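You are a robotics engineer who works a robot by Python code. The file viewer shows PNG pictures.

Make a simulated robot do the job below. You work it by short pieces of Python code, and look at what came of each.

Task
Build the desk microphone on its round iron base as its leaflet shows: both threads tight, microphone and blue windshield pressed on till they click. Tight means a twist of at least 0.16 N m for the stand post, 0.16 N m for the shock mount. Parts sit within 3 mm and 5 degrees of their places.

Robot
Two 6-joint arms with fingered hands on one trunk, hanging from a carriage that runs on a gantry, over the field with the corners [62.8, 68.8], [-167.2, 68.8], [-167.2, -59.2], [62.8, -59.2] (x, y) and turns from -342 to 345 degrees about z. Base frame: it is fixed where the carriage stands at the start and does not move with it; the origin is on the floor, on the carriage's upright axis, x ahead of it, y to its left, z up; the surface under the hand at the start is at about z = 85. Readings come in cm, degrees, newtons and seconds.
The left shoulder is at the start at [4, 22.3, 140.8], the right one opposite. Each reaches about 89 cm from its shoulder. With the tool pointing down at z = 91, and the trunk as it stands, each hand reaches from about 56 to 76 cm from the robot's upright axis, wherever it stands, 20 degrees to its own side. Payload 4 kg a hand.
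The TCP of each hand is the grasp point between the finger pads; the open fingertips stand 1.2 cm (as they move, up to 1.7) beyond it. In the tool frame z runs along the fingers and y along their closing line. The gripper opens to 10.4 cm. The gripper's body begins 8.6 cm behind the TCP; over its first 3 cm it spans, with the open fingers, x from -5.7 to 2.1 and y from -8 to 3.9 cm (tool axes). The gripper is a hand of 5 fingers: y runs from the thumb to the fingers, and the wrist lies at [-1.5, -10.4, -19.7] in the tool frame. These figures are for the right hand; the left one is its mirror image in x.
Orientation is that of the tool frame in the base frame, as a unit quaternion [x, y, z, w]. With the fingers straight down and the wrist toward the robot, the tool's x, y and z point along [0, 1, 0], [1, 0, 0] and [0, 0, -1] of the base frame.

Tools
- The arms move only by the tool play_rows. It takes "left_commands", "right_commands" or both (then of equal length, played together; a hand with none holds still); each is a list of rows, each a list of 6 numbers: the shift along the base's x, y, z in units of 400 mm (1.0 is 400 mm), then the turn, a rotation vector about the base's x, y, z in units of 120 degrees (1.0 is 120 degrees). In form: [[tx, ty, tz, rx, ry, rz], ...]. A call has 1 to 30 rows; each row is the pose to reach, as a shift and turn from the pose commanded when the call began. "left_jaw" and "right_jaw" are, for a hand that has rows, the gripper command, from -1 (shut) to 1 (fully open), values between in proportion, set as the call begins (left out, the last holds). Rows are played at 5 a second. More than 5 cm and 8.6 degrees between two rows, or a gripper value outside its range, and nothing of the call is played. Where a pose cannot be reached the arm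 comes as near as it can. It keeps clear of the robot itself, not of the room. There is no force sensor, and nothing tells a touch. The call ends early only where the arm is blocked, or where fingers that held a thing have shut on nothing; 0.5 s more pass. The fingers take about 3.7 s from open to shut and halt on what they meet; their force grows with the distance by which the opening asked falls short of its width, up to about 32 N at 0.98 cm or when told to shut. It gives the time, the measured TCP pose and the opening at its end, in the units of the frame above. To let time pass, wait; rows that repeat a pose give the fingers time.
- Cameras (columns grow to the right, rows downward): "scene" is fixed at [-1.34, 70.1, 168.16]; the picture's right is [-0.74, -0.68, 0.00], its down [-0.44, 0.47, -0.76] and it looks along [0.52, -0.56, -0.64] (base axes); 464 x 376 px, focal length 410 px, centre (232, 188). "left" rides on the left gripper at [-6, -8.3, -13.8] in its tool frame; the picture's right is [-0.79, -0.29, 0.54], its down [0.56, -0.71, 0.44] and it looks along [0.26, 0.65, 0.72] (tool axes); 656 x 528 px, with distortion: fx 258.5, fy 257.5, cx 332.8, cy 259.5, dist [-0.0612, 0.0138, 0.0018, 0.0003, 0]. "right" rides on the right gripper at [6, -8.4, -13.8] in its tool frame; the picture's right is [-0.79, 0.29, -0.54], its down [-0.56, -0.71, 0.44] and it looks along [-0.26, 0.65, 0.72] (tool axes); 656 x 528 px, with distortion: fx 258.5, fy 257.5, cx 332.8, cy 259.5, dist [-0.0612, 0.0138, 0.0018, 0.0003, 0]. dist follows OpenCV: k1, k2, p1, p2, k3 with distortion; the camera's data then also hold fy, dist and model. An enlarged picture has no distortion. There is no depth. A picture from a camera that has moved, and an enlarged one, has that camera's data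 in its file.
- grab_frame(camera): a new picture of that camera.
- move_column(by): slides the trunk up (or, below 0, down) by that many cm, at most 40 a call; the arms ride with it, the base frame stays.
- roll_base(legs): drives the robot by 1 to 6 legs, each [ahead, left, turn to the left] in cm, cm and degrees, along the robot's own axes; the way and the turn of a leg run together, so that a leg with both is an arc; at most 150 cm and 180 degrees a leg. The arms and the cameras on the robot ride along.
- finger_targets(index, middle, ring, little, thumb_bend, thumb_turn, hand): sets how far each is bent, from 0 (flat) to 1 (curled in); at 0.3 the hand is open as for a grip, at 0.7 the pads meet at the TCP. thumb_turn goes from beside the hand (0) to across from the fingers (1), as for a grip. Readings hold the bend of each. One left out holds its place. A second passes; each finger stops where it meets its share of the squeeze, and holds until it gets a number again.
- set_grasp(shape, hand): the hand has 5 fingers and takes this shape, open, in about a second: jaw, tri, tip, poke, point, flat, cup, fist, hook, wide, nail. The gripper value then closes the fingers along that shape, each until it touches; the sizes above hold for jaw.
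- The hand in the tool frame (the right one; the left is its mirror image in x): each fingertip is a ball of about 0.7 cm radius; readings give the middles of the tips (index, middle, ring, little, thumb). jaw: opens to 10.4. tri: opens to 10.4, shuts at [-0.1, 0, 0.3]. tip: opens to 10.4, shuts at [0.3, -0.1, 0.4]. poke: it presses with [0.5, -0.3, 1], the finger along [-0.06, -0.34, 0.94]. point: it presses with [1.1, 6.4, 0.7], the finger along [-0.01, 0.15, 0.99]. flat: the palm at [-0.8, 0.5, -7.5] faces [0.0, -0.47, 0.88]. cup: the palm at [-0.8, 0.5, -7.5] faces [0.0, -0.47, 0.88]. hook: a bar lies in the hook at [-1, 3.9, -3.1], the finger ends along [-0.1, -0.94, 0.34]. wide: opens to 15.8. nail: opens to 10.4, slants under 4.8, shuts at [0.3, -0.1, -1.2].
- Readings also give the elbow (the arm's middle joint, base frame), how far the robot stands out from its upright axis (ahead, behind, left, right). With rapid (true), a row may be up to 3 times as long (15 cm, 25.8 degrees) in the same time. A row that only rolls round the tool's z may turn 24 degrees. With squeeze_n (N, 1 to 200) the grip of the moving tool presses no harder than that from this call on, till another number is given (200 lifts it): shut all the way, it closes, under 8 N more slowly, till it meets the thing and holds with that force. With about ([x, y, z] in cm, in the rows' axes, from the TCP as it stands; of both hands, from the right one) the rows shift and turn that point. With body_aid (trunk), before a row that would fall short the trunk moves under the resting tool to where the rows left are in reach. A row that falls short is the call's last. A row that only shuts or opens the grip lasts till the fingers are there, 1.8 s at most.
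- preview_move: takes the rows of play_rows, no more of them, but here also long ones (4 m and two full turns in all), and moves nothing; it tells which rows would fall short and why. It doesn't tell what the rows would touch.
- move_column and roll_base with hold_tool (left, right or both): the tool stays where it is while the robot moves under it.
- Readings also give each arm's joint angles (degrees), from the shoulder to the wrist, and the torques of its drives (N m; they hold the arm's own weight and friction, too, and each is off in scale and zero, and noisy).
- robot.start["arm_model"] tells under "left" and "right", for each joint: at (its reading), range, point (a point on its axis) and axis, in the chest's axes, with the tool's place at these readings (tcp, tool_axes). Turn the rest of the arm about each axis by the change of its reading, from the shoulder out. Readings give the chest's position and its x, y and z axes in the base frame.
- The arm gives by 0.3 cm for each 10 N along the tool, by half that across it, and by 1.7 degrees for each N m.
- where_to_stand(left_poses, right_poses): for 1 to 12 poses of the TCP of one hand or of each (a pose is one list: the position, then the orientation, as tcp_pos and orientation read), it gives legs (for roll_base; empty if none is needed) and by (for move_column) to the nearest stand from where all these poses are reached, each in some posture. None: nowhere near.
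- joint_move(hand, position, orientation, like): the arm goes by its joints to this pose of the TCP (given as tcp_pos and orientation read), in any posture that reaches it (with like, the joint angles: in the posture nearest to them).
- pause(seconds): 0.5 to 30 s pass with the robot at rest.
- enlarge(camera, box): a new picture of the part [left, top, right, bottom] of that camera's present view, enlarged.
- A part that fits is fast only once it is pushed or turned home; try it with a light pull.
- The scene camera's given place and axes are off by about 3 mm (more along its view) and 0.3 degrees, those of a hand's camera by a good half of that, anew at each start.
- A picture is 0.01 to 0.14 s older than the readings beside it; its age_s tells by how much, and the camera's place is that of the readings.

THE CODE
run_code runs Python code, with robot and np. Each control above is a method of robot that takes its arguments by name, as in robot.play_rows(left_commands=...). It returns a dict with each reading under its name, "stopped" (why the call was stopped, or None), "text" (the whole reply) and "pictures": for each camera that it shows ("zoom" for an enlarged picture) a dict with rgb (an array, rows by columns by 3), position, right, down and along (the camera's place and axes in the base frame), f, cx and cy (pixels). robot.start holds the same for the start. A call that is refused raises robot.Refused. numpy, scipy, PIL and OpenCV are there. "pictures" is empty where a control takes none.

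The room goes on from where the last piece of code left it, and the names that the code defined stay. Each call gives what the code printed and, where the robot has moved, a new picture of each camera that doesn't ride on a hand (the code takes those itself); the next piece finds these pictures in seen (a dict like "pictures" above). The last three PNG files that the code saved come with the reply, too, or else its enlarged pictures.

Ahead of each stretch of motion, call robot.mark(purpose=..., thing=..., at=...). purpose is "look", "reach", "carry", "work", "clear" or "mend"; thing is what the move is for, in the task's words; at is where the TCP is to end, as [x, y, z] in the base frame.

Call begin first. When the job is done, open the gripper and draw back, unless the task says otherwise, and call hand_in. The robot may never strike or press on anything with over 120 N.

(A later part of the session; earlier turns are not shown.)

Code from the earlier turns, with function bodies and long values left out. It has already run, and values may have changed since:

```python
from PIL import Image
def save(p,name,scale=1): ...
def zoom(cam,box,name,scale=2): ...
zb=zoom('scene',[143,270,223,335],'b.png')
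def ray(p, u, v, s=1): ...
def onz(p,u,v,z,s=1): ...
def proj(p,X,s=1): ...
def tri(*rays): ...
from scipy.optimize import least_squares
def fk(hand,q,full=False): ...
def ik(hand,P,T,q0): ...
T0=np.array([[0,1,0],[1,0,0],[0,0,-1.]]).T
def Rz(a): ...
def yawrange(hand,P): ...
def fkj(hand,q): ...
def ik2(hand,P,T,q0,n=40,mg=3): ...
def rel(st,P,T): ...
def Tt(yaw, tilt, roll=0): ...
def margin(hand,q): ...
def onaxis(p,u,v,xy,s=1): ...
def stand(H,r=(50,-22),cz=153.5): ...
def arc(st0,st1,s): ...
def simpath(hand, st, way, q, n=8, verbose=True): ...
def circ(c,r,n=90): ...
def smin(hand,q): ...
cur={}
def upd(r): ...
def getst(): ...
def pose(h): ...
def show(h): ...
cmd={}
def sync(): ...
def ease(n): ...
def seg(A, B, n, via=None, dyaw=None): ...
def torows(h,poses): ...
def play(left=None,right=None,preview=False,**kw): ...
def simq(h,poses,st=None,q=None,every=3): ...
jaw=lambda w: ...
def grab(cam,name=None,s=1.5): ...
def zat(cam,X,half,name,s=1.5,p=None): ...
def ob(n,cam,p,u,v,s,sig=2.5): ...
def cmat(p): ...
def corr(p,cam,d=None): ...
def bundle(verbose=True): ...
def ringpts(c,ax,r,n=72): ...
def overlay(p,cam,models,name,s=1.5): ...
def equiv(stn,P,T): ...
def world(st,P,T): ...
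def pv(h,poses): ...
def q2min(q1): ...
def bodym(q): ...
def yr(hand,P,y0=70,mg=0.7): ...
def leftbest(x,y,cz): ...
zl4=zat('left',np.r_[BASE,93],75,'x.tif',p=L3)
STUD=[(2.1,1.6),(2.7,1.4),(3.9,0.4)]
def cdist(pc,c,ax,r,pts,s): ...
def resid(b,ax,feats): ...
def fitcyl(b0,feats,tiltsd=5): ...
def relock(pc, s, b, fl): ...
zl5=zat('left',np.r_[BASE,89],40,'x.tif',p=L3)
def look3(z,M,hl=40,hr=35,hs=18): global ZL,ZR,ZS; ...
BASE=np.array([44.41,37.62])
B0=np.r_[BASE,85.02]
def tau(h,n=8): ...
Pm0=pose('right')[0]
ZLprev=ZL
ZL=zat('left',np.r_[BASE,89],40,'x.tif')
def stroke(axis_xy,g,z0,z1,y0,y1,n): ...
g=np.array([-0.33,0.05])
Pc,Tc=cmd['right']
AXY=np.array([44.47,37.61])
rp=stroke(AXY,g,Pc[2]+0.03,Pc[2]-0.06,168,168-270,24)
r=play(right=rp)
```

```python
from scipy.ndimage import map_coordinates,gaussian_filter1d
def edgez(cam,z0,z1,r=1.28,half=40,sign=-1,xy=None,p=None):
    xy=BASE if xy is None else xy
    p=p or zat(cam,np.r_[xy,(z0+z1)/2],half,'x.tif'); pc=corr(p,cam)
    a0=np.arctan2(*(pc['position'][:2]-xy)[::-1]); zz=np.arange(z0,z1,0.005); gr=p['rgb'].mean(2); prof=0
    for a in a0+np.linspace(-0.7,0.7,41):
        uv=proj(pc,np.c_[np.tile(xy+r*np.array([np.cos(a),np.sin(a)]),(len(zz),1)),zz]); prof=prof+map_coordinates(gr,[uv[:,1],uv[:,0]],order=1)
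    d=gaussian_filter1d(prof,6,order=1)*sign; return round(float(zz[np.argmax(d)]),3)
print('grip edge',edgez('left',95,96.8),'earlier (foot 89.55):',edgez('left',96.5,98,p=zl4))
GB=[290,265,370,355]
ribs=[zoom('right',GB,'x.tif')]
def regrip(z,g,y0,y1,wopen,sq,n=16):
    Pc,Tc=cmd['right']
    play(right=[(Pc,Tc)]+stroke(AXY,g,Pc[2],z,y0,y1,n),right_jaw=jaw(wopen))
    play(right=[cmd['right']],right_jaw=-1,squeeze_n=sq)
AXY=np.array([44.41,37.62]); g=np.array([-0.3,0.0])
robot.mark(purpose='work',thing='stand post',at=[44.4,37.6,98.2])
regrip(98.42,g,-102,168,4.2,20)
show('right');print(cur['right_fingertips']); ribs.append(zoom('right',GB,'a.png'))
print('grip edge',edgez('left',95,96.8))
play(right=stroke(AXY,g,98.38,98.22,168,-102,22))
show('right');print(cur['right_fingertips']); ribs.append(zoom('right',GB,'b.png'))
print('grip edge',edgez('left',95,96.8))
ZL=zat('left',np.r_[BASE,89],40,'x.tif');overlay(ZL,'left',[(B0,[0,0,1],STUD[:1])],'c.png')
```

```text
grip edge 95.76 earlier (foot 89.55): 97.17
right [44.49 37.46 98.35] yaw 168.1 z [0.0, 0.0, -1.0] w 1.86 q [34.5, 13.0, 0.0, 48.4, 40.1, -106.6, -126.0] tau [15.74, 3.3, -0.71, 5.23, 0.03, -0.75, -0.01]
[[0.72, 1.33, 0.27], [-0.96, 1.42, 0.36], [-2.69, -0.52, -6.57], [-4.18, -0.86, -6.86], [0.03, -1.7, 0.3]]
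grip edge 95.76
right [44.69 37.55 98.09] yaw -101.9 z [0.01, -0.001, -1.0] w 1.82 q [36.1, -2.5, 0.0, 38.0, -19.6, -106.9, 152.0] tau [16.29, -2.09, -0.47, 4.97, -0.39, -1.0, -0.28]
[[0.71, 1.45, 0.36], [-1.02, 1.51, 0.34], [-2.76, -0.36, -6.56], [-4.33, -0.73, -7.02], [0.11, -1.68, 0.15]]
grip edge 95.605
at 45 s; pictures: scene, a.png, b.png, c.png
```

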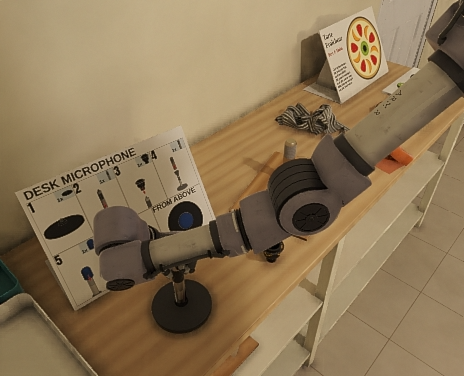

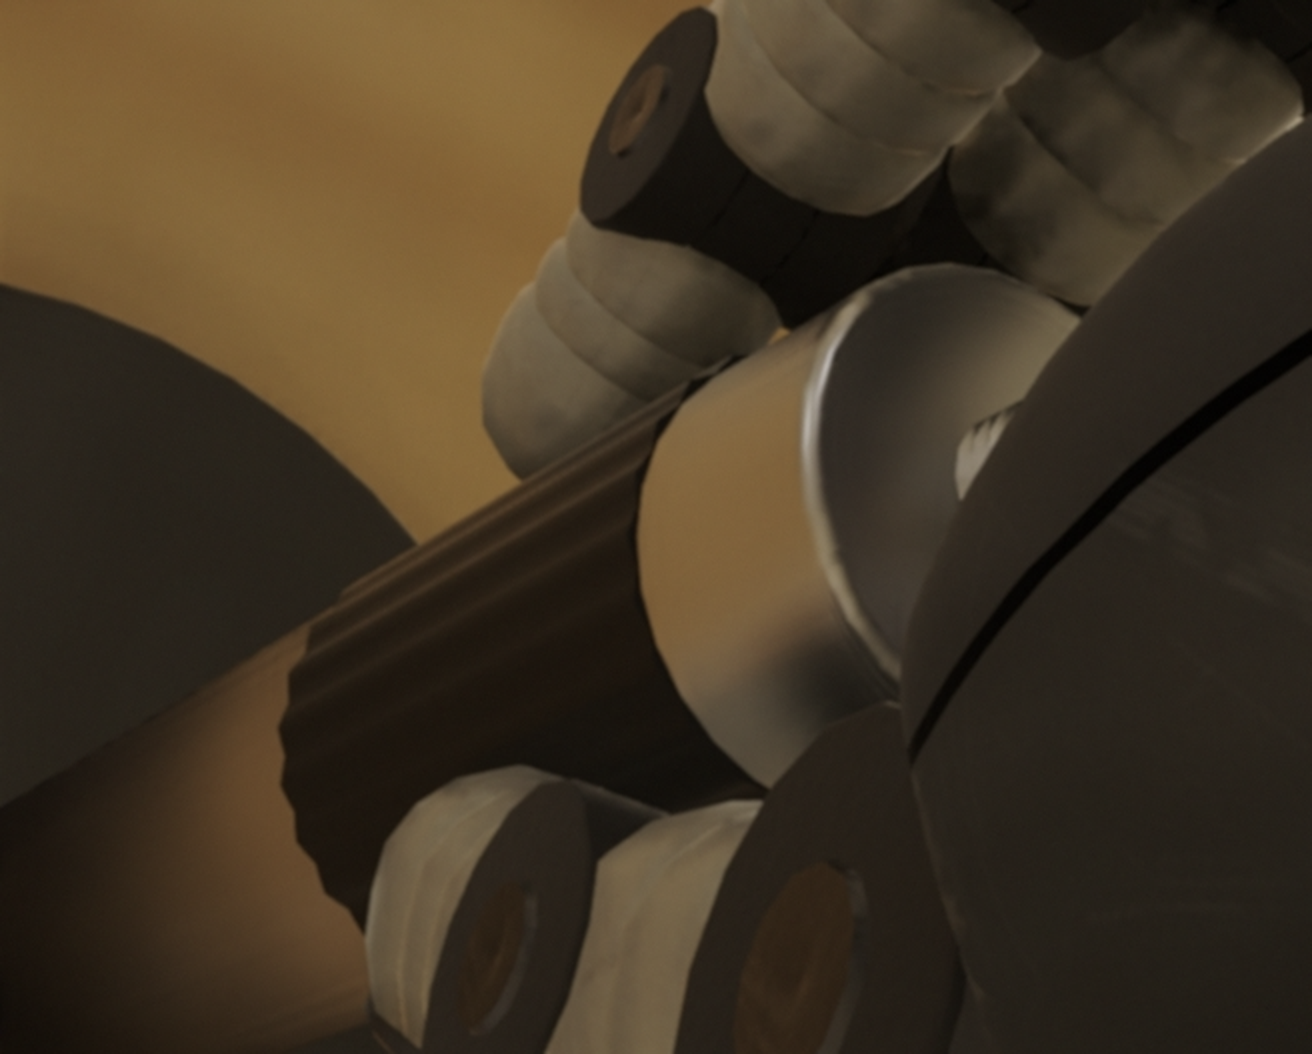

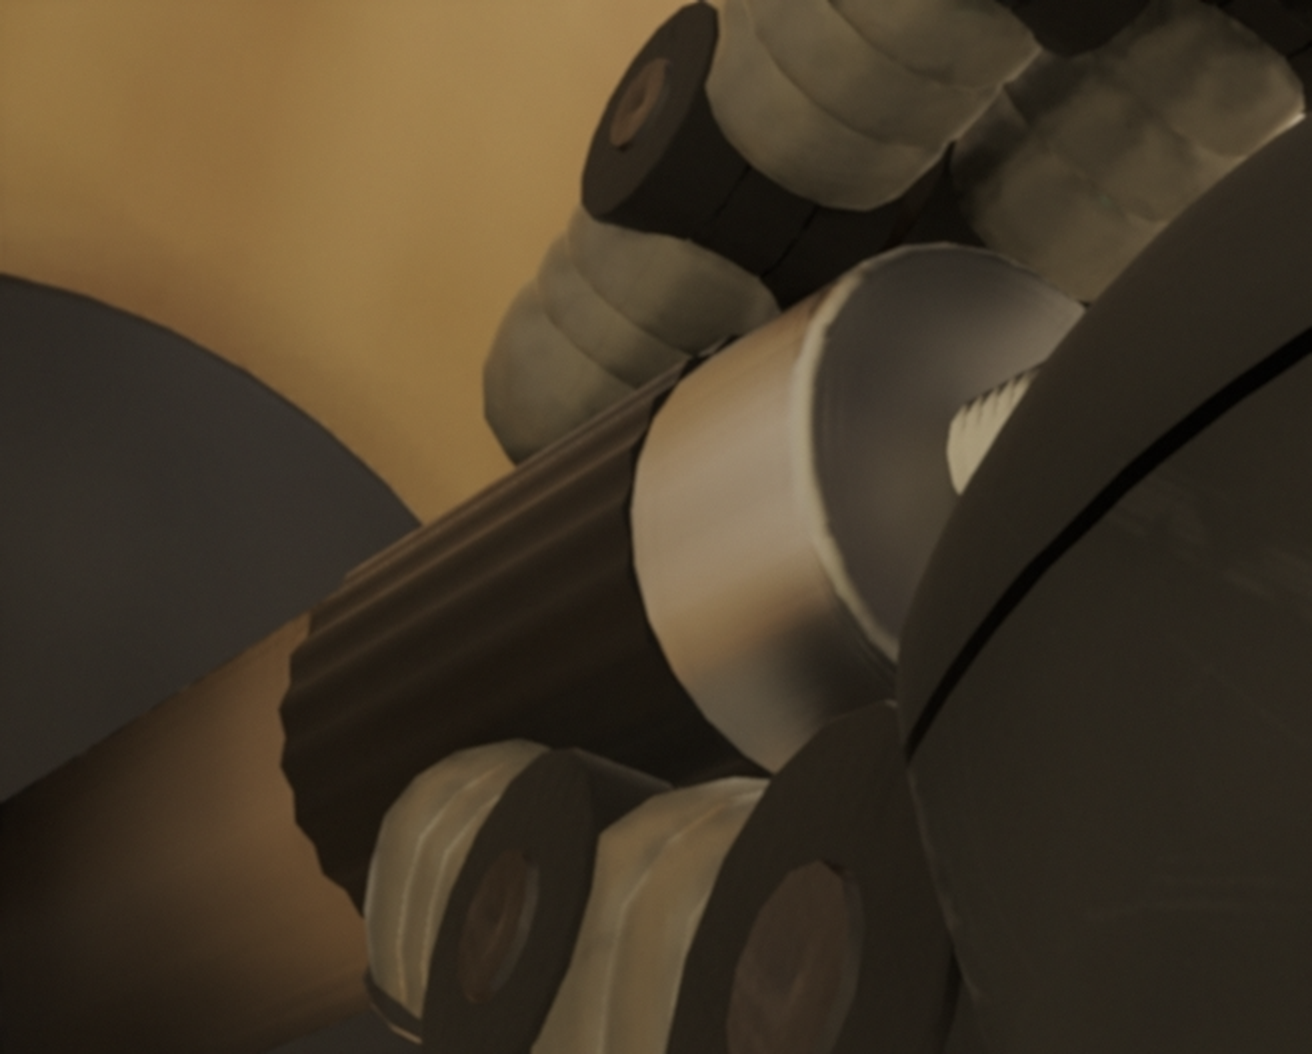

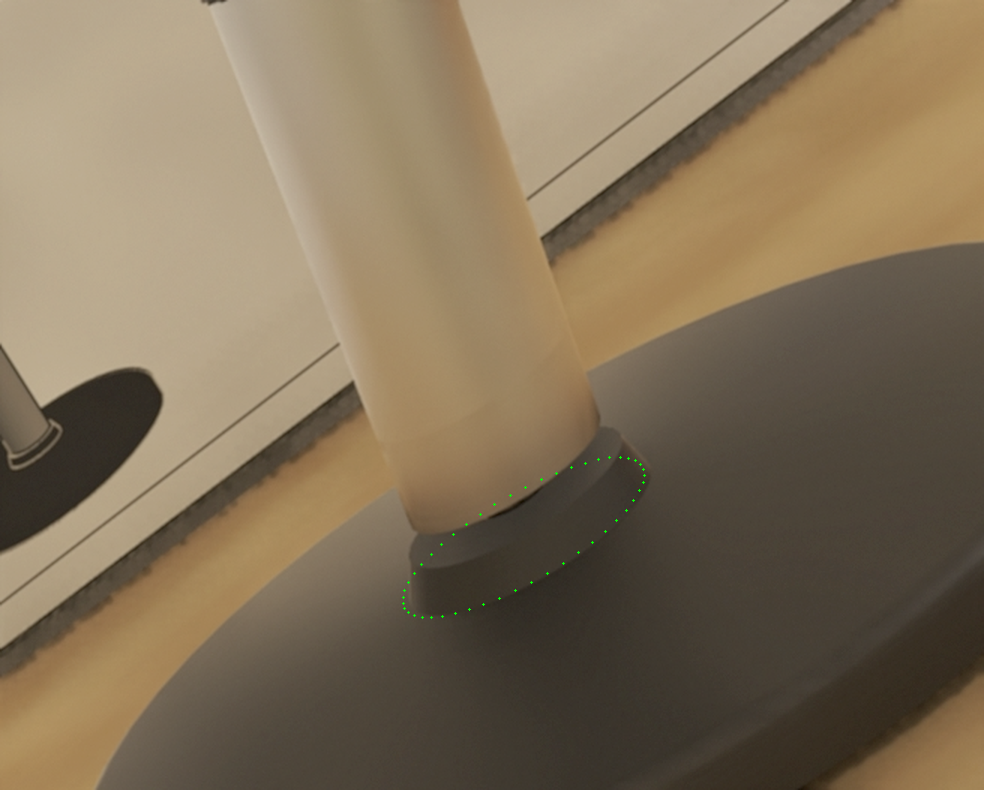

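```python
from scipy.ndimage import gaussian_filter
def avgzoom(cam,box,n=8):
    ps=[robot.enlarge(camera=cam,box=box)['pictures']['zoom'] for _ in range(n)]
    p=dict(ps[0]); p['f32']=np.mean([q['rgb'].astype(float) for q in ps],0); p['rgb']=p['f32'].round().astype(np.uint8); return p
def basefit(p):
    pc=corr(p,'scene'); gr=p['f32'].mean(2); pts=[]
    for a in np.radians(np.r_[-115:-55:3,-10:50:3]):
        rr=np.arange(6.2,7.8,0.01); X=np.c_[BASE[0]+rr*np.cos(a),BASE[1]+rr*np.sin(a),np.full(len(rr),86.1)]
        uv=proj(pc,X); d=gaussian_filter1d(map_coordinates(gr,[uv[:,1],uv[:,0]],order=1),3,order=1); pts.append(X[np.argmax(d),:2])
    pts=np.array(pts); r=least_squares(lambda c: np.linalg.norm(pts-c,axis=1)-6.95,BASE,loss='soft_l1',f_scale=0.03); return r.x
def unwrap(p,c):
    pc=corr(p,'scene'); rr,aa=np.meshgrid(np.arange(2.2,6.4,0.04),np.radians(np.arange(0,360,0.5)),indexing='ij')
    X=np.stack([c[0]+rr*np.cos(aa),c[1]+rr*np.sin(aa),87.1-(rr-1.6)*0.14],-1).reshape(-1,3); uv=proj(pc,X)
    u=np.log(map_coordinates(p['f32'].mean(2),[uv[:,1],uv[:,0]],order=1).reshape(rr.shape)+1)
    return gaussian_filter(u,2,mode=('nearest','wrap'))-gaussian_filter(u,14,mode=('nearest','wrap'))
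BB=[146,276,218,336]
bases=[avgzoom('scene',BB)]; bc=[basefit(bases[0])]; print(bc)
AXY=np.array([44.40,37.58]); g=np.array([-0.25,0.0])
robot.mark(purpose='work',thing='stand post',at=[44.4,37.6,98.1])
regrip(98.27,g,-102,168,4.2,20)
show('right');print(cur['right_fingertips']); ribs.append(zoom('right',GB,'x.tif'))
play(right=stroke(AXY,g,98.23,98.04,168,-102,22))
show('right');print(cur['right_fingertips']); ribs.append(zoom('right',GB,'x.tif'))
bases.append(avgzoom('scene',BB)); bc.append(basefit(bases[-1])); print(bc)
print('grip edge',edgez('left',95,96.8))
Image.fromarray(np.hstack([ribs[-2]['rgb'],ribs[-1]['rgb']])).save('a.png')
def showun(idx,name='b.png'): Image.fromarray(np.clip(128+np.vstack([unwrap(bases[i],bc[i]) for i in idx])*4000,0,255).astype(np.uint8)).resize((1080,158*len(idx))).save(name)
showun([0,1])
ZL=zat('left',np.r_[BASE,89],40,'x.tif');overlay(ZL,'left',[(B0,[0,0,1],STUD[:1])],'c.png')
```

```text
[array([44.4 , 37.65])]
right [44.42 37.4  98.27] yaw 167.7 z [-0.003, 0.0, -1.0] w 1.74 q [34.6, 12.9, 0.0, 48.1, 40.1, -106.4, -125.9] tau [16.29, 2.94, -0.15, 5.18, -0.2, -0.55, -0.11]
[[0.73, 1.2, 0.4], [-1.0, 1.38, 0.34], [-2.61, -0.69, -6.0], [-4.29, -1.06, -6.61], [-0.01, -1.89, 0.29]]
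right [44.88 37.46 98.18] yaw -102.1 z [0.006, -0.001, -1.0] w 1.33 q [36.2, -2.4, 0.0, 37.7, -19.5, -106.8, 151.9] tau [16.1, -2.45, -0.09, 4.57, -0.17, 0.04, -0.18]
[[0.73, 1.2, 0.4], [-1.04, 1.37, 0.36], [-2.73, -0.39, -6.64], [-4.35, -0.65, -6.97], [-0.03, -1.83, 0.28]]
[array([44.4 , 37.65]), array([44.4 , 37.65])]
grip edge 95.49
at 57 s; pictures: scene, a.png, b.png, c.png
```

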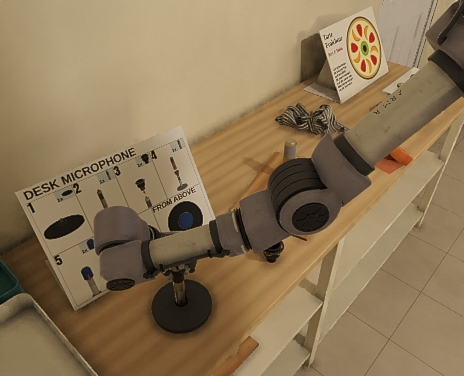

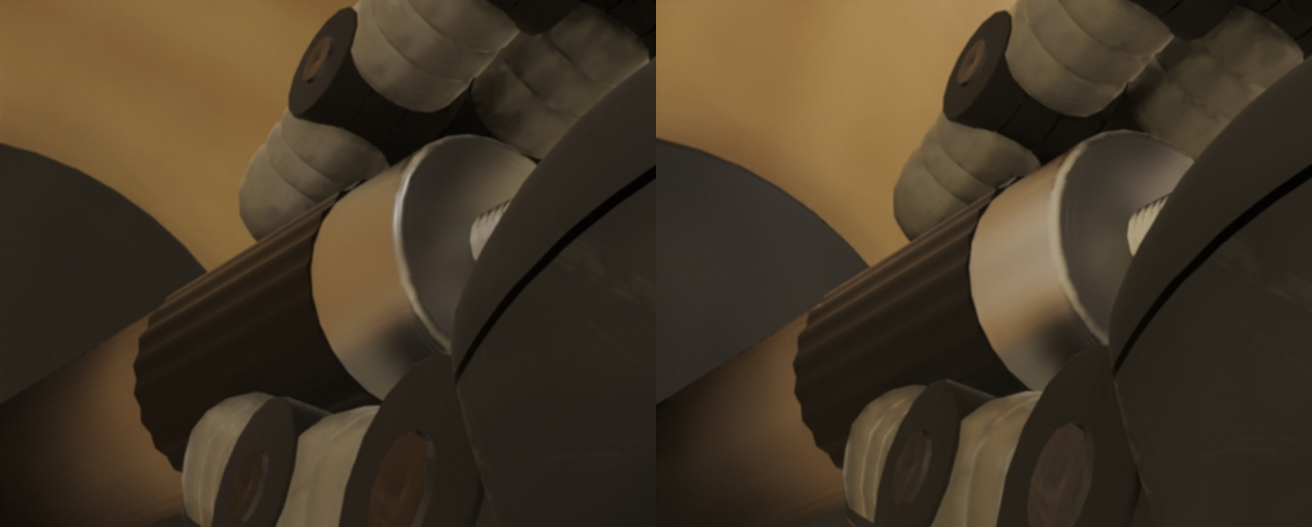

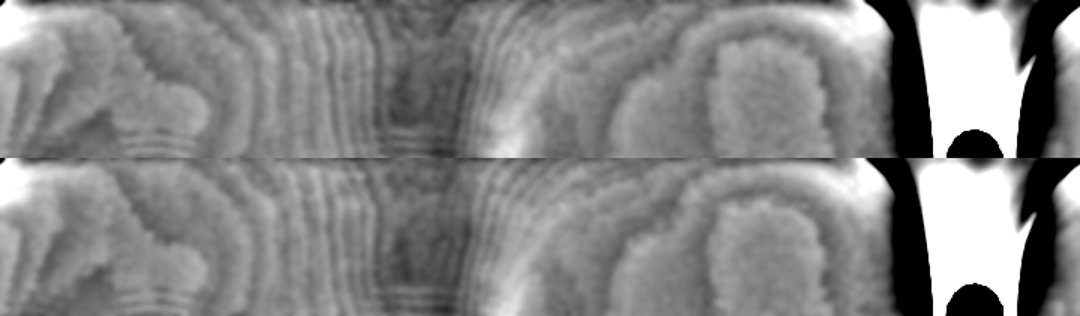

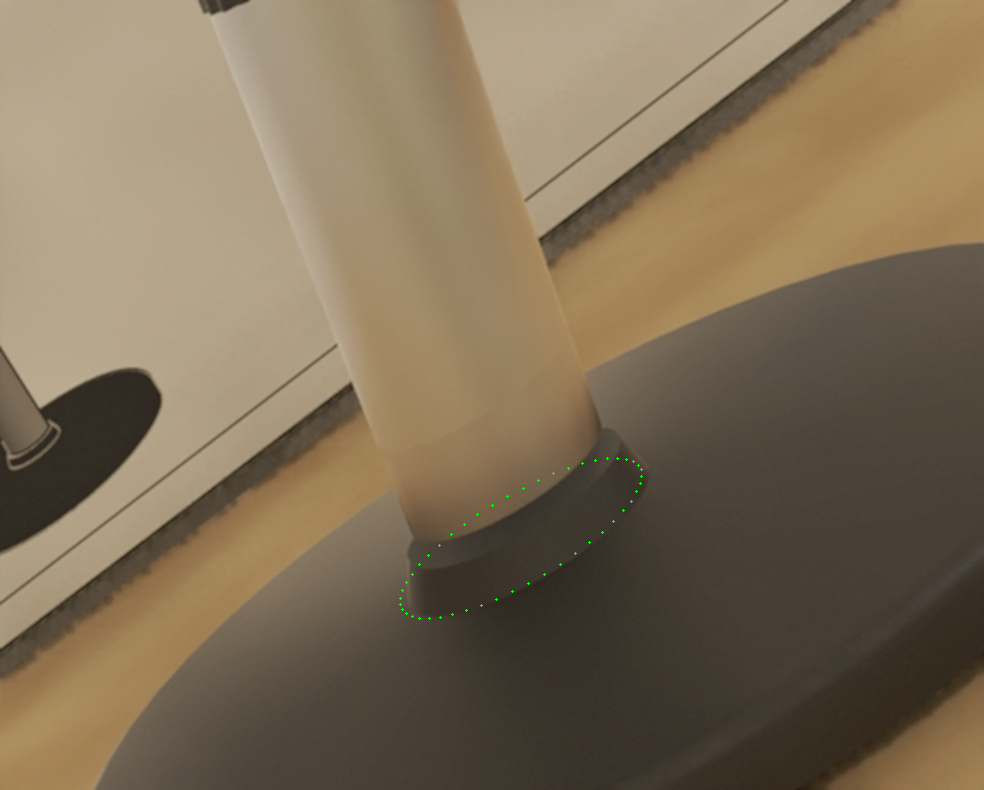

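```python
Lfix=grab('left')
def zfix(X,half):
    p=zat('left',X,half,'x.tif',p=Lfix); q=dict(p); q.update({k:Lfix[k] for k in('position','right','down','along')}); return q
def gedge(): return edgez('left',94.8,96.3,p=zfix(np.r_[BASE,95.5],40))
def facets(p,c):
    pc=corr(p,'scene'); gr=p['f32'].mean(2); aa=np.radians(np.r_[-125:-55:0.5,-12:60:0.5]); out=[]
    for a in aa:
        rr=np.arange(6.6,7.4,0.002); X=np.c_[c[0]+rr*np.cos(a),c[1]+rr*np.sin(a),np.full(len(rr),86.1)]
        uv=proj(pc,X); d=gaussian_filter1d(map_coordinates(gr,[uv[:,1],uv[:,0]],order=1),20,order=1); out.append(rr[np.argmax(d)])
    out=np.array(out); out[:140]-=gaussian_filter1d(out[:140],12); out[140:]-=gaussian_filter1d(out[140:],12)
    sp={n:np.mean(out*np.exp(1j*n*aa)) for n in (24,28,32,36,40,48,56,64,72)}; n=max(sp,key=lambda k:abs(sp[k]))
    return n,round(abs(sp[n]),4),round(np.degrees(np.angle(sp[n]))/n,2)
print([facets(p,c) for p,c in zip(bases,bc)],gedge())
zb['f32']=zb['rgb'].astype(float); print('start',basefit(zb),facets(zb,basefit(zb)))
robot.mark(purpose='work',thing='stand post',at=[44.4,37.6,97.9])
regrip(98.15,g,-102,168,4.2,22)
show('right');print(cur['right_fingertips']); ribs.append(zoom('right',GB,'x.tif'))
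play(right=stroke(AXY,g,98.11,97.86,168,-102,22))
def after():
    show('right');print(cmd['right'][0],cur['right_fingertips']); ribs.append(zoom('right',GB,'x.tif'))
    bases.append(avgzoom('scene',BB,3)); bc.append(basefit(bases[-1])); print(bc[-1],facets(bases[-1],bc[-1]))
    print('grip edge',gedge())
    Image.fromarray(np.hstack([ribs[-2]['rgb'],ribs[-1]['rgb']])).save('a.png')
after()
ZL=zfix(np.r_[BASE,89],40);overlay(ZL,'left',[],'c.png')
```

```text
[(48, np.float64(0.0022), np.float64(3.01)), (48, np.float64(0.0022), np.float64(3.01))] 95.485
start [44.41 37.64] (48, np.float64(0.0026), np.float64(2.99))
right [44.32 37.35 98.17] yaw 168.2 z [0.0, 0.0, -1.0] w 1.84 q [34.6, 12.8, 0.0, 47.9, 39.8, -106.3, -126.4] tau [15.99, 3.43, -0.48, 6.28, -0.25, -0.58, -0.08]
[[0.65, 1.25, 0.34], [-0.94, 1.3, 0.3], [-2.62, -0.65, -5.9], [-4.25, -0.89, -6.64], [0.04, -1.89, 0.18]]
right [44.82 37.61 97.97] yaw -102.2 z [0.004, -0.0, -1.0] w 1.72 q [36.4, -2.3, 0.0, 37.2, -19.3, -106.4, 152.2] tau [15.88, -1.96, -0.19, 5.24, -0.37, 0.19, -0.15]
[44.64 37.53 97.86] [[0.65, 1.3, 0.28], [-1.03, 1.44, 0.36], [-2.72, -0.49, -6.57], [-4.22, -0.69, -7.06], [0.16, -1.76, 0.2]]
[44.4  37.65] (48, np.float64(0.0023), np.float64(3.0))
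grip edge 95.385
at 69 s; pictures: scene, a.png, c.png
```

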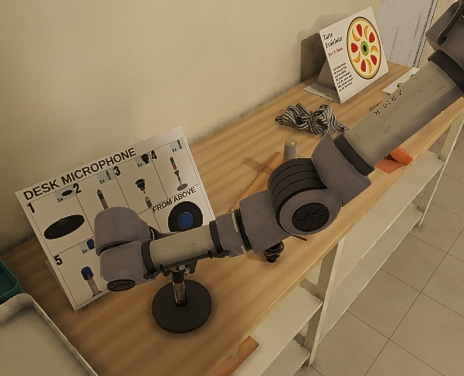

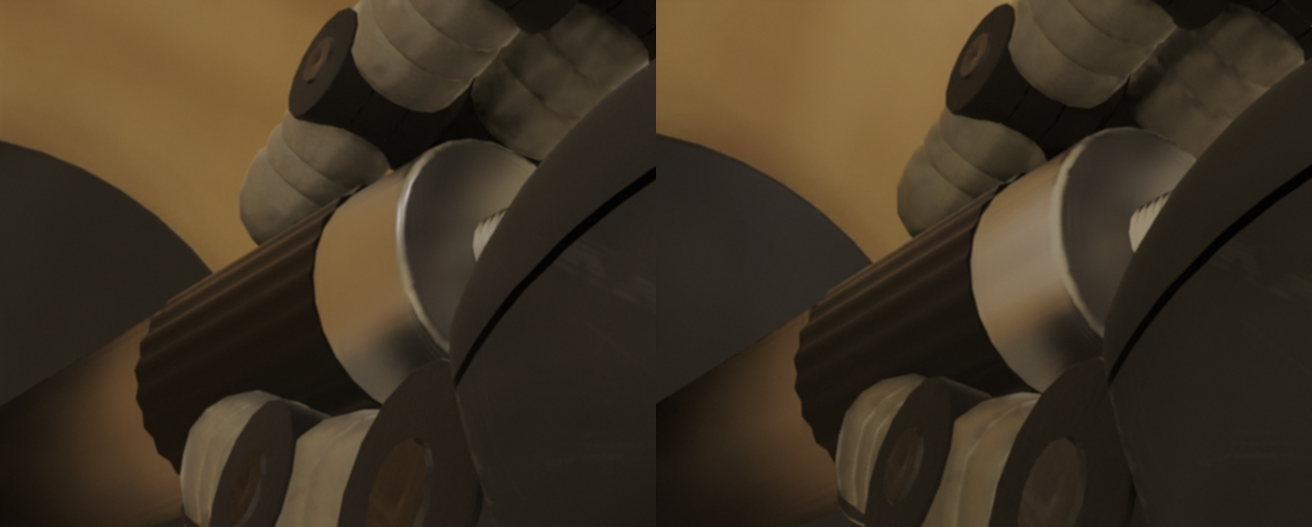

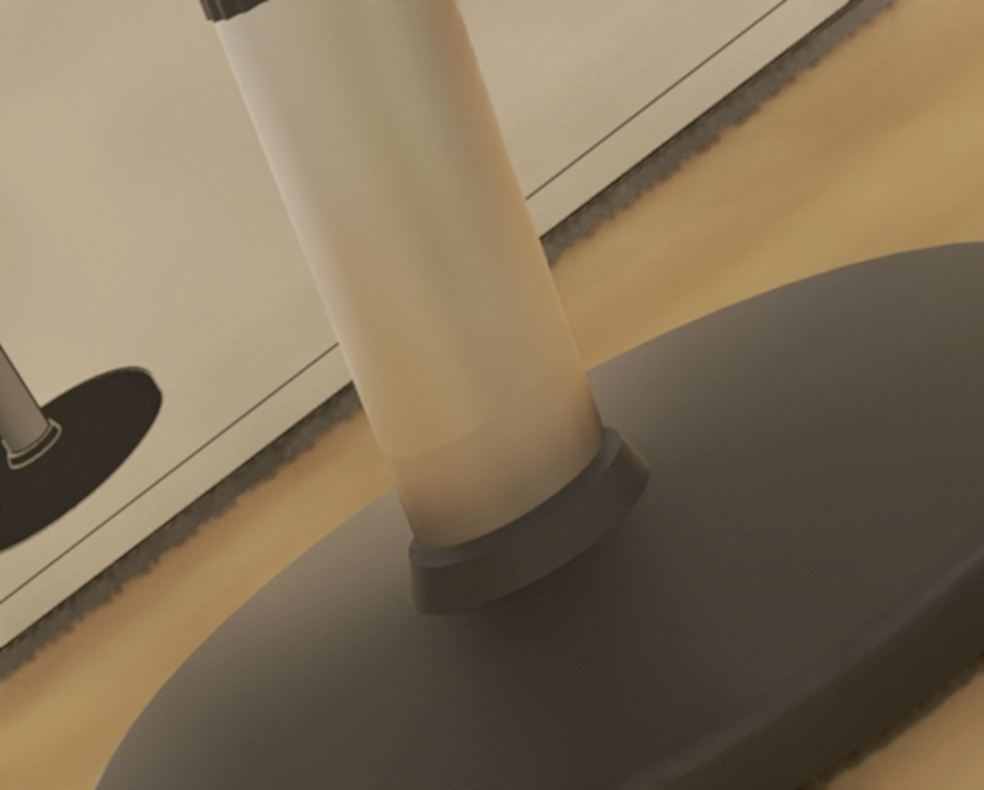

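```python
def ribphase(z0=95.55,z1=96.2,r=1.3,ns=(18,20,22,24,26,28,30,32),save_=None):
    p=zfix(np.r_[BASE,(z0+z1)/2],30); pc=corr(p,'left'); gr=p['rgb'].mean(2)
    if save_: overlay(p,'left',[],save_)
    a0=np.arctan2(*(pc['position'][:2]-BASE)[::-1]); aa=a0+np.linspace(-0.9,0.9,200); prof=0
    for z in np.linspace(z0,z1,30):
        uv=proj(pc,np.c_[BASE[0]+r*np.cos(aa),BASE[1]+r*np.sin(aa),np.full(200,z)]); prof=prof+map_coordinates(gr,[uv[:,1],uv[:,0]],order=1)/30
    prof=(prof-gaussian_filter1d(prof,20))*np.hanning(200)
    sp={n:np.mean(prof*np.exp(1j*n*aa)) for n in ns}; n=max(sp,key=lambda k:abs(sp[k]))
    return n,round(float(abs(sp[n])),3),round(float(np.degrees(np.angle(sp[n]))/n),2)
print('ribs',ribphase(),ribphase())
robot.mark(purpose='work',thing='stand post',at=[44.4,37.6,97.7])
regrip(98.0,g,-102,0,4.2,32,n=7)
show('right');print(cur['right_fingertips']); ribs.append(zoom('right',GB,'x.tif')); print('ribs',ribphase(),gedge())
play(right=stroke(AXY,g,97.8,97.68,0,-37,6))
after(); print('ribs',ribphase(save_='b.png'))
```

```text
ribs (18, 0.076, 3.85) (18, 0.082, 3.77)
right [44.43 37.81 97.93] yaw -0.2 z [0.006, 0.003, -1.0] w 1.8 q [3.4, -3.7, 0.0, 83.4, -33.9, -63.4, 56.6] tau [8.42, -0.65, -0.19, 6.81, -1.36, 0.29, -0.02]
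[[0.67, 1.56, 0.27], [-0.99, 1.73, 0.23], [-2.61, -0.69, -5.95], [-4.24, -0.98, -6.49], [-0.11, -1.5, 0.18]]
ribs (24, 0.065, -5.57) 95.4
right [44.75 38.07 97.86] yaw -36.9 z [0.003, 0.008, -1.0] w 1.63 q [13.4, -6.6, 0.0, 69.1, -43.8, -82.0, 92.5] tau [8.32, -0.92, -0.63, 3.88, -0.7, -0.31, -0.14]
[44.55 37.78 97.68] [[0.67, 1.56, 0.27], [-0.99, 1.73, 0.23], [-2.77, -0.41, -6.51], [-4.31, -0.79, -7.08], [-0.18, -1.46, 0.26]]
[44.4  37.61] (36, np.float64(0.0234), np.float64(-0.87))
grip edge 95.375
ribs (28, 0.094, -0.36)
at 75 s; pictures: scene, a.png, b.png
```

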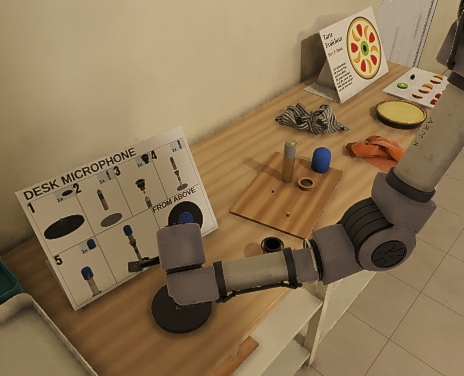

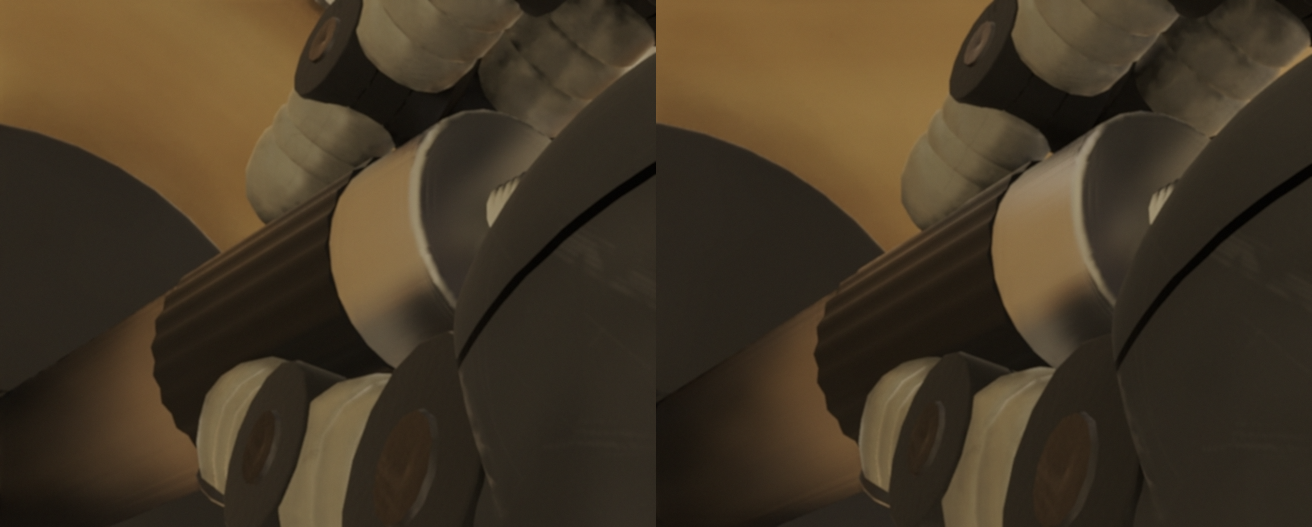

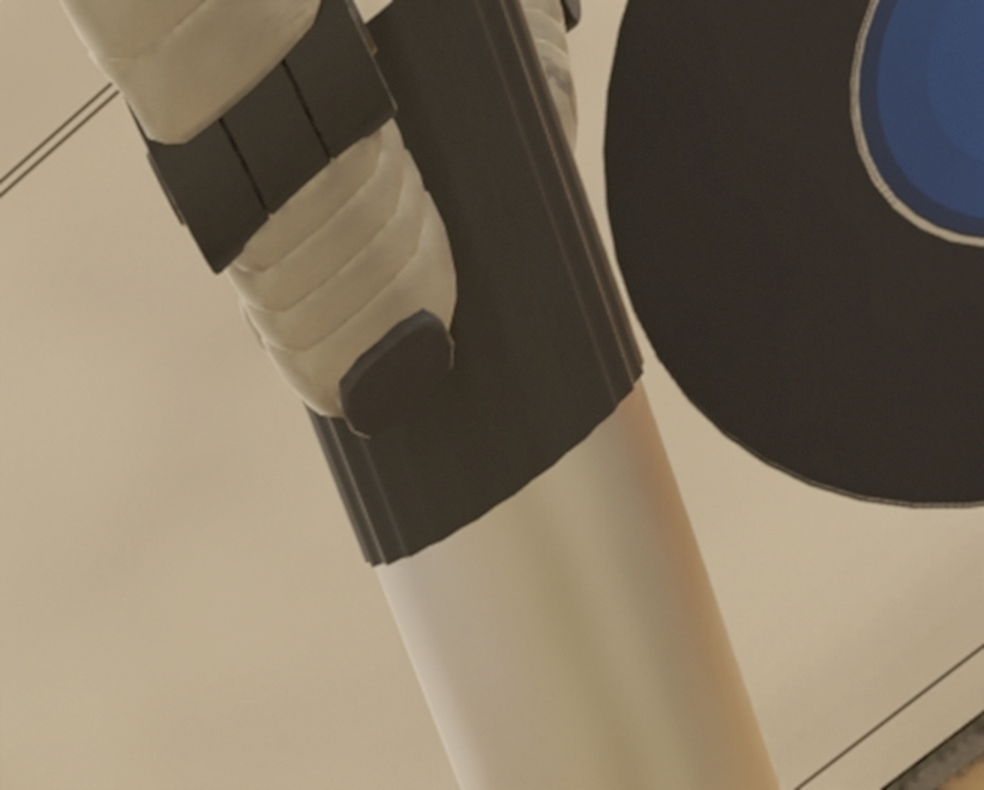

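```python
def facets2(p,c,a0=75,a1=215,z=85.1,cam='scene'):
    pc=corr(p,cam); gr=p['f32'].mean(2); aa=np.radians(np.arange(a0,a1,0.5)); out=[]
    for a in aa:
        rr=np.arange(6.4,7.5,0.002); X=np.c_[c[0]+rr*np.cos(a),c[1]+rr*np.sin(a),np.full(len(rr),z)]
        uv=proj(pc,X); d=gaussian_filter1d(np.log(map_coordinates(gr,[uv[:,1],uv[:,0]],order=1)+5),20,order=1); out.append(rr[np.argmax(d)])
    out=np.array(out); s=np.linalg.lstsq(np.c_[np.cos(aa),np.sin(aa)],out-7,rcond=None)[0]; out-=gaussian_filter1d(out,12)
    sp=np.mean(out*np.exp(48j*aa)); return (c+s).round(3).tolist(),round(float(abs(sp)),4),round(float(np.degrees(np.angle(sp))/48),2)
for p in bases: print(facets2(p,BASE))
def ribhand(p):
    # rib phase at the grip's lower edge, in the hand camera's picture
    gr=gaussian_filter(p['rgb'][...,0].astype(float),1.0); ys=np.arange(305,440); xs=[]
    for y in ys:
        d=np.gradient(gr[y,115:195]); k=np.argmin(d[1:-1])+1; xs.append(115+k+0.5*(d[k-1]-d[k+1])/(d[k-1]-2*d[k]+d[k+1]))
    return ys,np.array(xs)
ims=[]
for p in ribs[-6:]:
    c=p['rgb'][270:480,110:230].astype(float); ims.append(np.clip(c*2.2,0,255).astype(np.uint8))
Image.fromarray(np.hstack(ims)).resize((1440,420),Image.LANCZOS).save('a.png')
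```

```text
([44.436, 37.591], 0.0028, -1.91)
([44.431, 37.59], 0.0036, -1.46)
([44.429, 37.589], 0.0032, -2.43)
([44.426, 37.607], 0.0055, 1.48)
at 75 s; pictures: a.png
```

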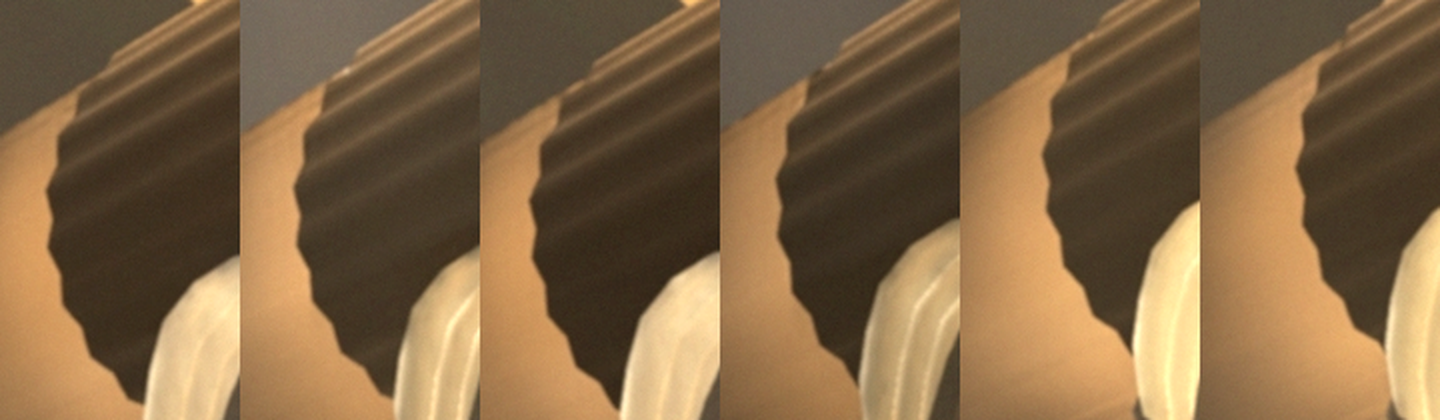

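```python
ZL2=zfix(np.r_[BASE,89],40)
A=ZL['rgb'].astype(float);B=ZL2['rgb'].astype(float)
def outline(p):
    pc=corr(p,'left'); gr=p['rgb'].mean(2); aa=np.radians(np.r_[-80:-50:0.25,-14:25:0.25]); out=[]
    for a in aa:
        zz=np.arange(85.7,86.9,0.002); X=np.c_[np.tile(BASE+6.7*np.array([np.cos(a),np.sin(a)]),(len(zz),1)),zz]
        uv=proj(pc,X); d=gaussian_filter1d(map_coordinates(gr,[uv[:,1],uv[:,0]],order=1),15,order=1); out.append(zz[np.argmax(d)])
    out=np.array(out)
    for sl in (slice(0,120),slice(120,None)):
        x=np.arange(len(out[sl])); out[sl]-=np.polyval(np.polyfit(x,out[sl],2),x)
    sp=np.mean(out*np.exp(48j*aa)); return round(float(abs(sp)),4),round(float(np.degrees(np.angle(sp))/48),2)
print(outline(zl5),outline(ZLprev),outline(ZL),outline(ZL2))
Image.fromarray(np.clip(128+(B-A)*5,0,255).astype(np.uint8)).resize((984,790)).save('a.png')
A=bases[-2]['f32'];B=bases[-1]['f32']
Image.fromarray(np.clip(128+(B*A[300:].mean()/B[300:].mean()-A)*5,0,255).astype(np.uint8)).resize((928,752)).save('b.png')
```

```text
(0.0031, -2.94) (0.0013, 2.72) (0.0012, 1.71) (0.0011, 0.89)
at 75 s; pictures: a.png, b.png
```

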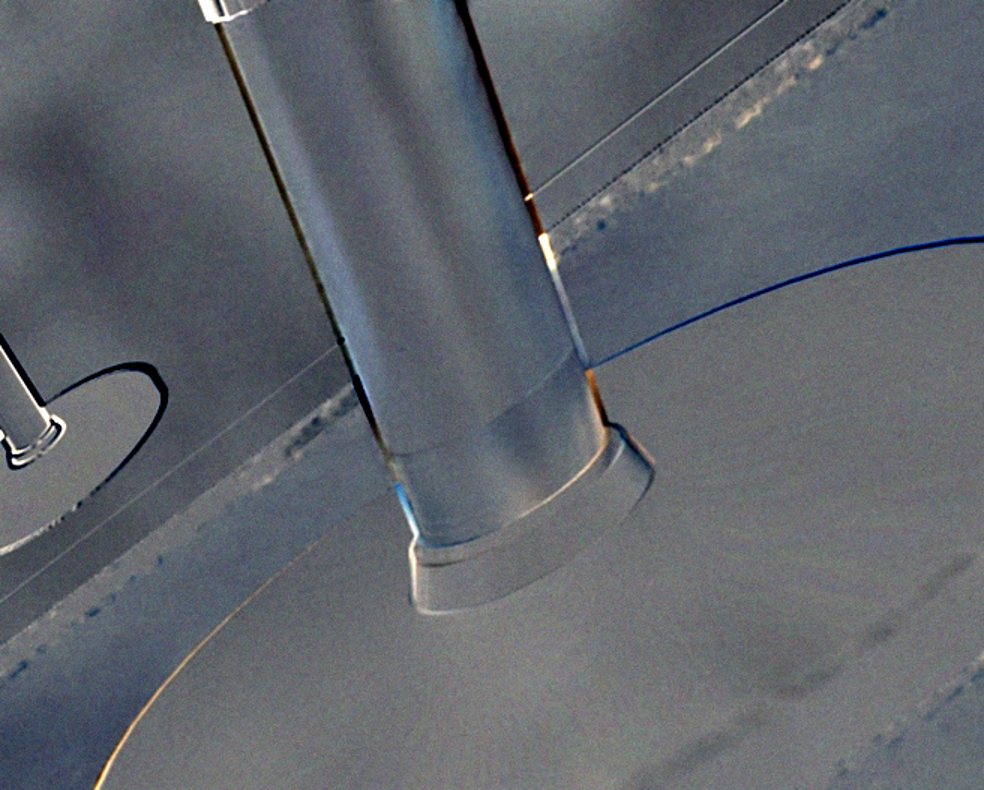

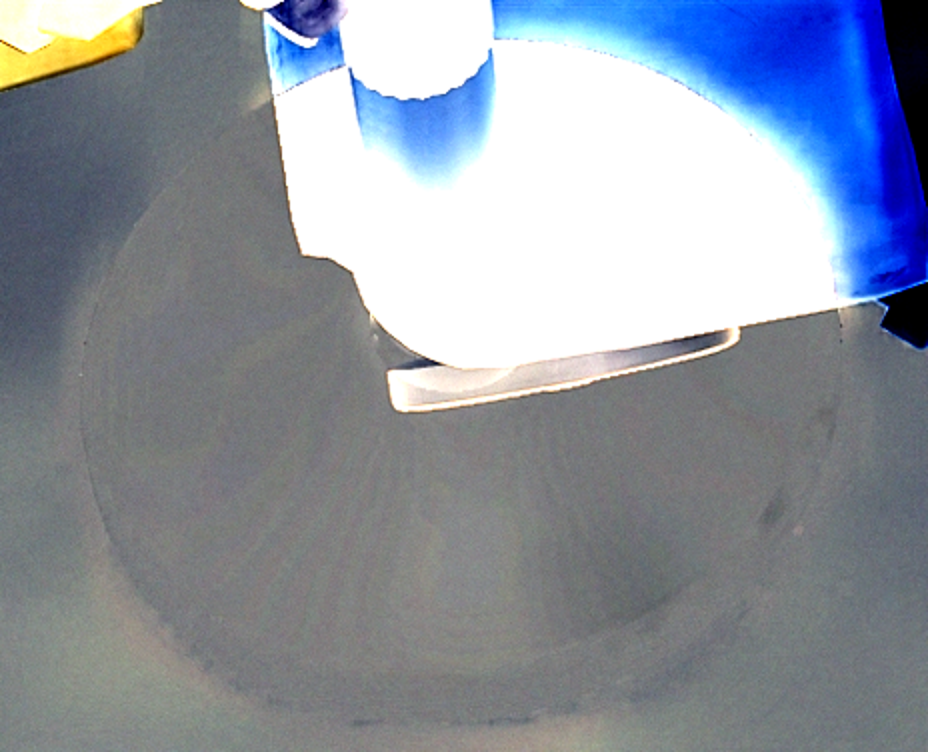

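```python
LB=[440,55,500,103]
u,v=proj(Lfix,np.r_[BASE,95.9])[0]; LB=[int(u-30),int(v-24),int(u+30),int(v+24)]
lefts=[avgzoom('left',LB,3)]
def twist(y0,y1,z0,z1,n=2):
    play(right=stroke(AXY,g,z0,z1,y0,y1,n)); show('right'); print(cur['right_fingertips'])
    ribs.append(zoom('right',GB,'x.tif')); lefts.append(avgzoom('left',LB,3))
def ribshow(k=4):
    Image.fromarray(np.hstack([np.clip(p['rgb'][250:480,110:290]*2.2,0,255).astype(np.uint8) for p in ribs[-k:]])).resize((360*k,460),Image.LANCZOS).save('a.png')
    Image.fromarray(np.hstack([np.clip(p['f32'][180:420,190:450]*2.0,0,255).astype(np.uint8) for p in lefts[-3:]])).resize((520*len(lefts[-3:]),480),Image.LANCZOS).save('b.png')
twist(-37,-44,97.68,97.68); ribshow(3)
```

```text
right [44.8  38.06 97.86] yaw -43.6 z [0.008, 0.008, -1.0] w 1.63 q [15.6, -6.6, 0.0, 66.1, -43.4, -85.6, 98.5] tau [9.1, -0.3, -0.79, 4.28, -0.76, -0.24, -0.1]
[[0.67, 1.56, 0.27], [-0.99, 1.73, 0.23], [-2.77, -0.41, -6.51], [-4.31, -0.79, -7.08], [-0.18, -1.46, 0.26]]
at 76 s; pictures: scene, a.png, b.png
```

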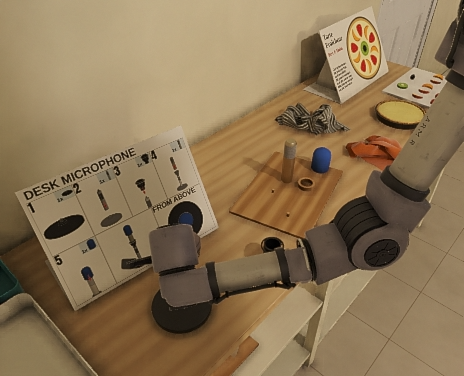

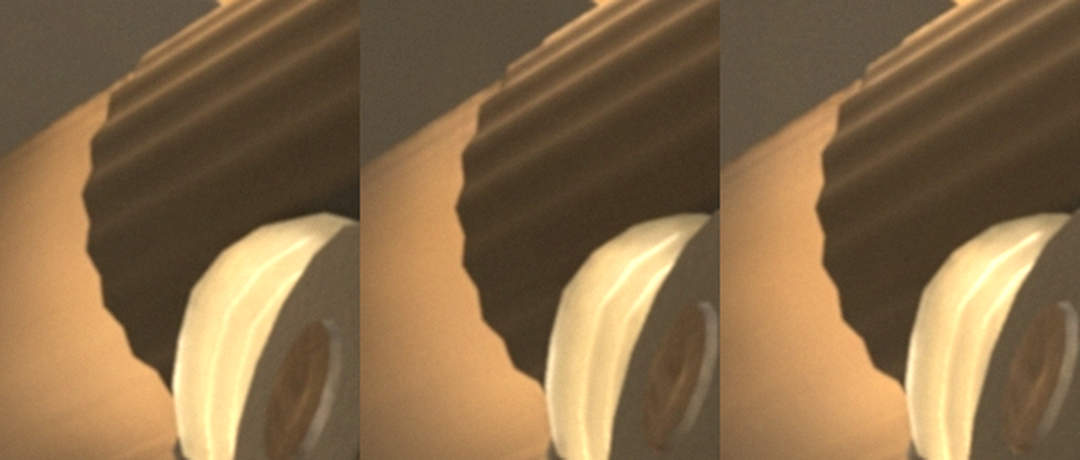

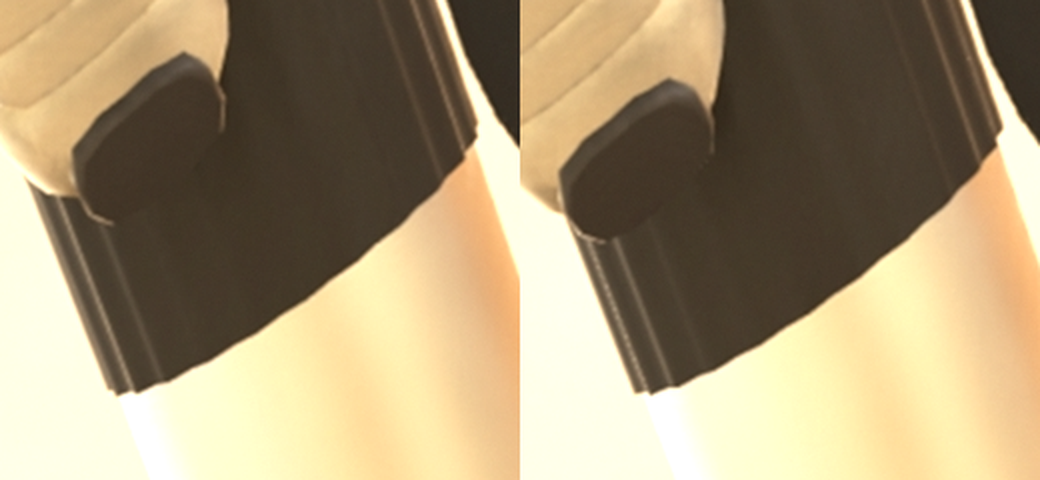

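```python
twist(-44,-95,97.68,97.66,7); twist(-95,-102,97.66,97.66,2); ribshow(3)
bases.append(avgzoom('scene',BB,3)); bc.append(basefit(bases[-1])); print(bc[-1],facets(bases[-1],bc[-1]),gedge())
```

```text
right [44.87 37.74 97.78] yaw -94.9 z [0.012, -0.001, -1.0] w 1.62 q [34.4, -3.4, 0.0, 39.7, -23.9, -104.8, 145.9] tau [11.82, -1.42, -0.62, 3.64, -0.06, -1.06, -0.19]
[[0.67, 1.56, 0.27], [-0.99, 1.73, 0.23], [-2.77, -0.41, -6.51], [-4.31, -0.79, -7.08], [0.02, -1.38, 0.22]]
right [44.89 37.7  97.78] yaw -101.6 z [0.008, -0.003, -1.0] w 1.62 q [36.9, -2.5, 0.0, 36.1, -19.7, -105.7, 152.1] tau [12.99, -1.61, -0.5, 3.7, -0.01, -0.75, -0.14]
[[0.67, 1.56, 0.27], [-0.99, 1.73, 0.23], [-2.77, -0.41, -6.51], [-4.31, -0.79, -7.08], [0.02, -1.38, 0.22]]
[44.4  37.65] (48, np.float64(0.0021), np.float64(3.03)) 95.27
at 78 s; pictures: scene, a.png, b.png
```

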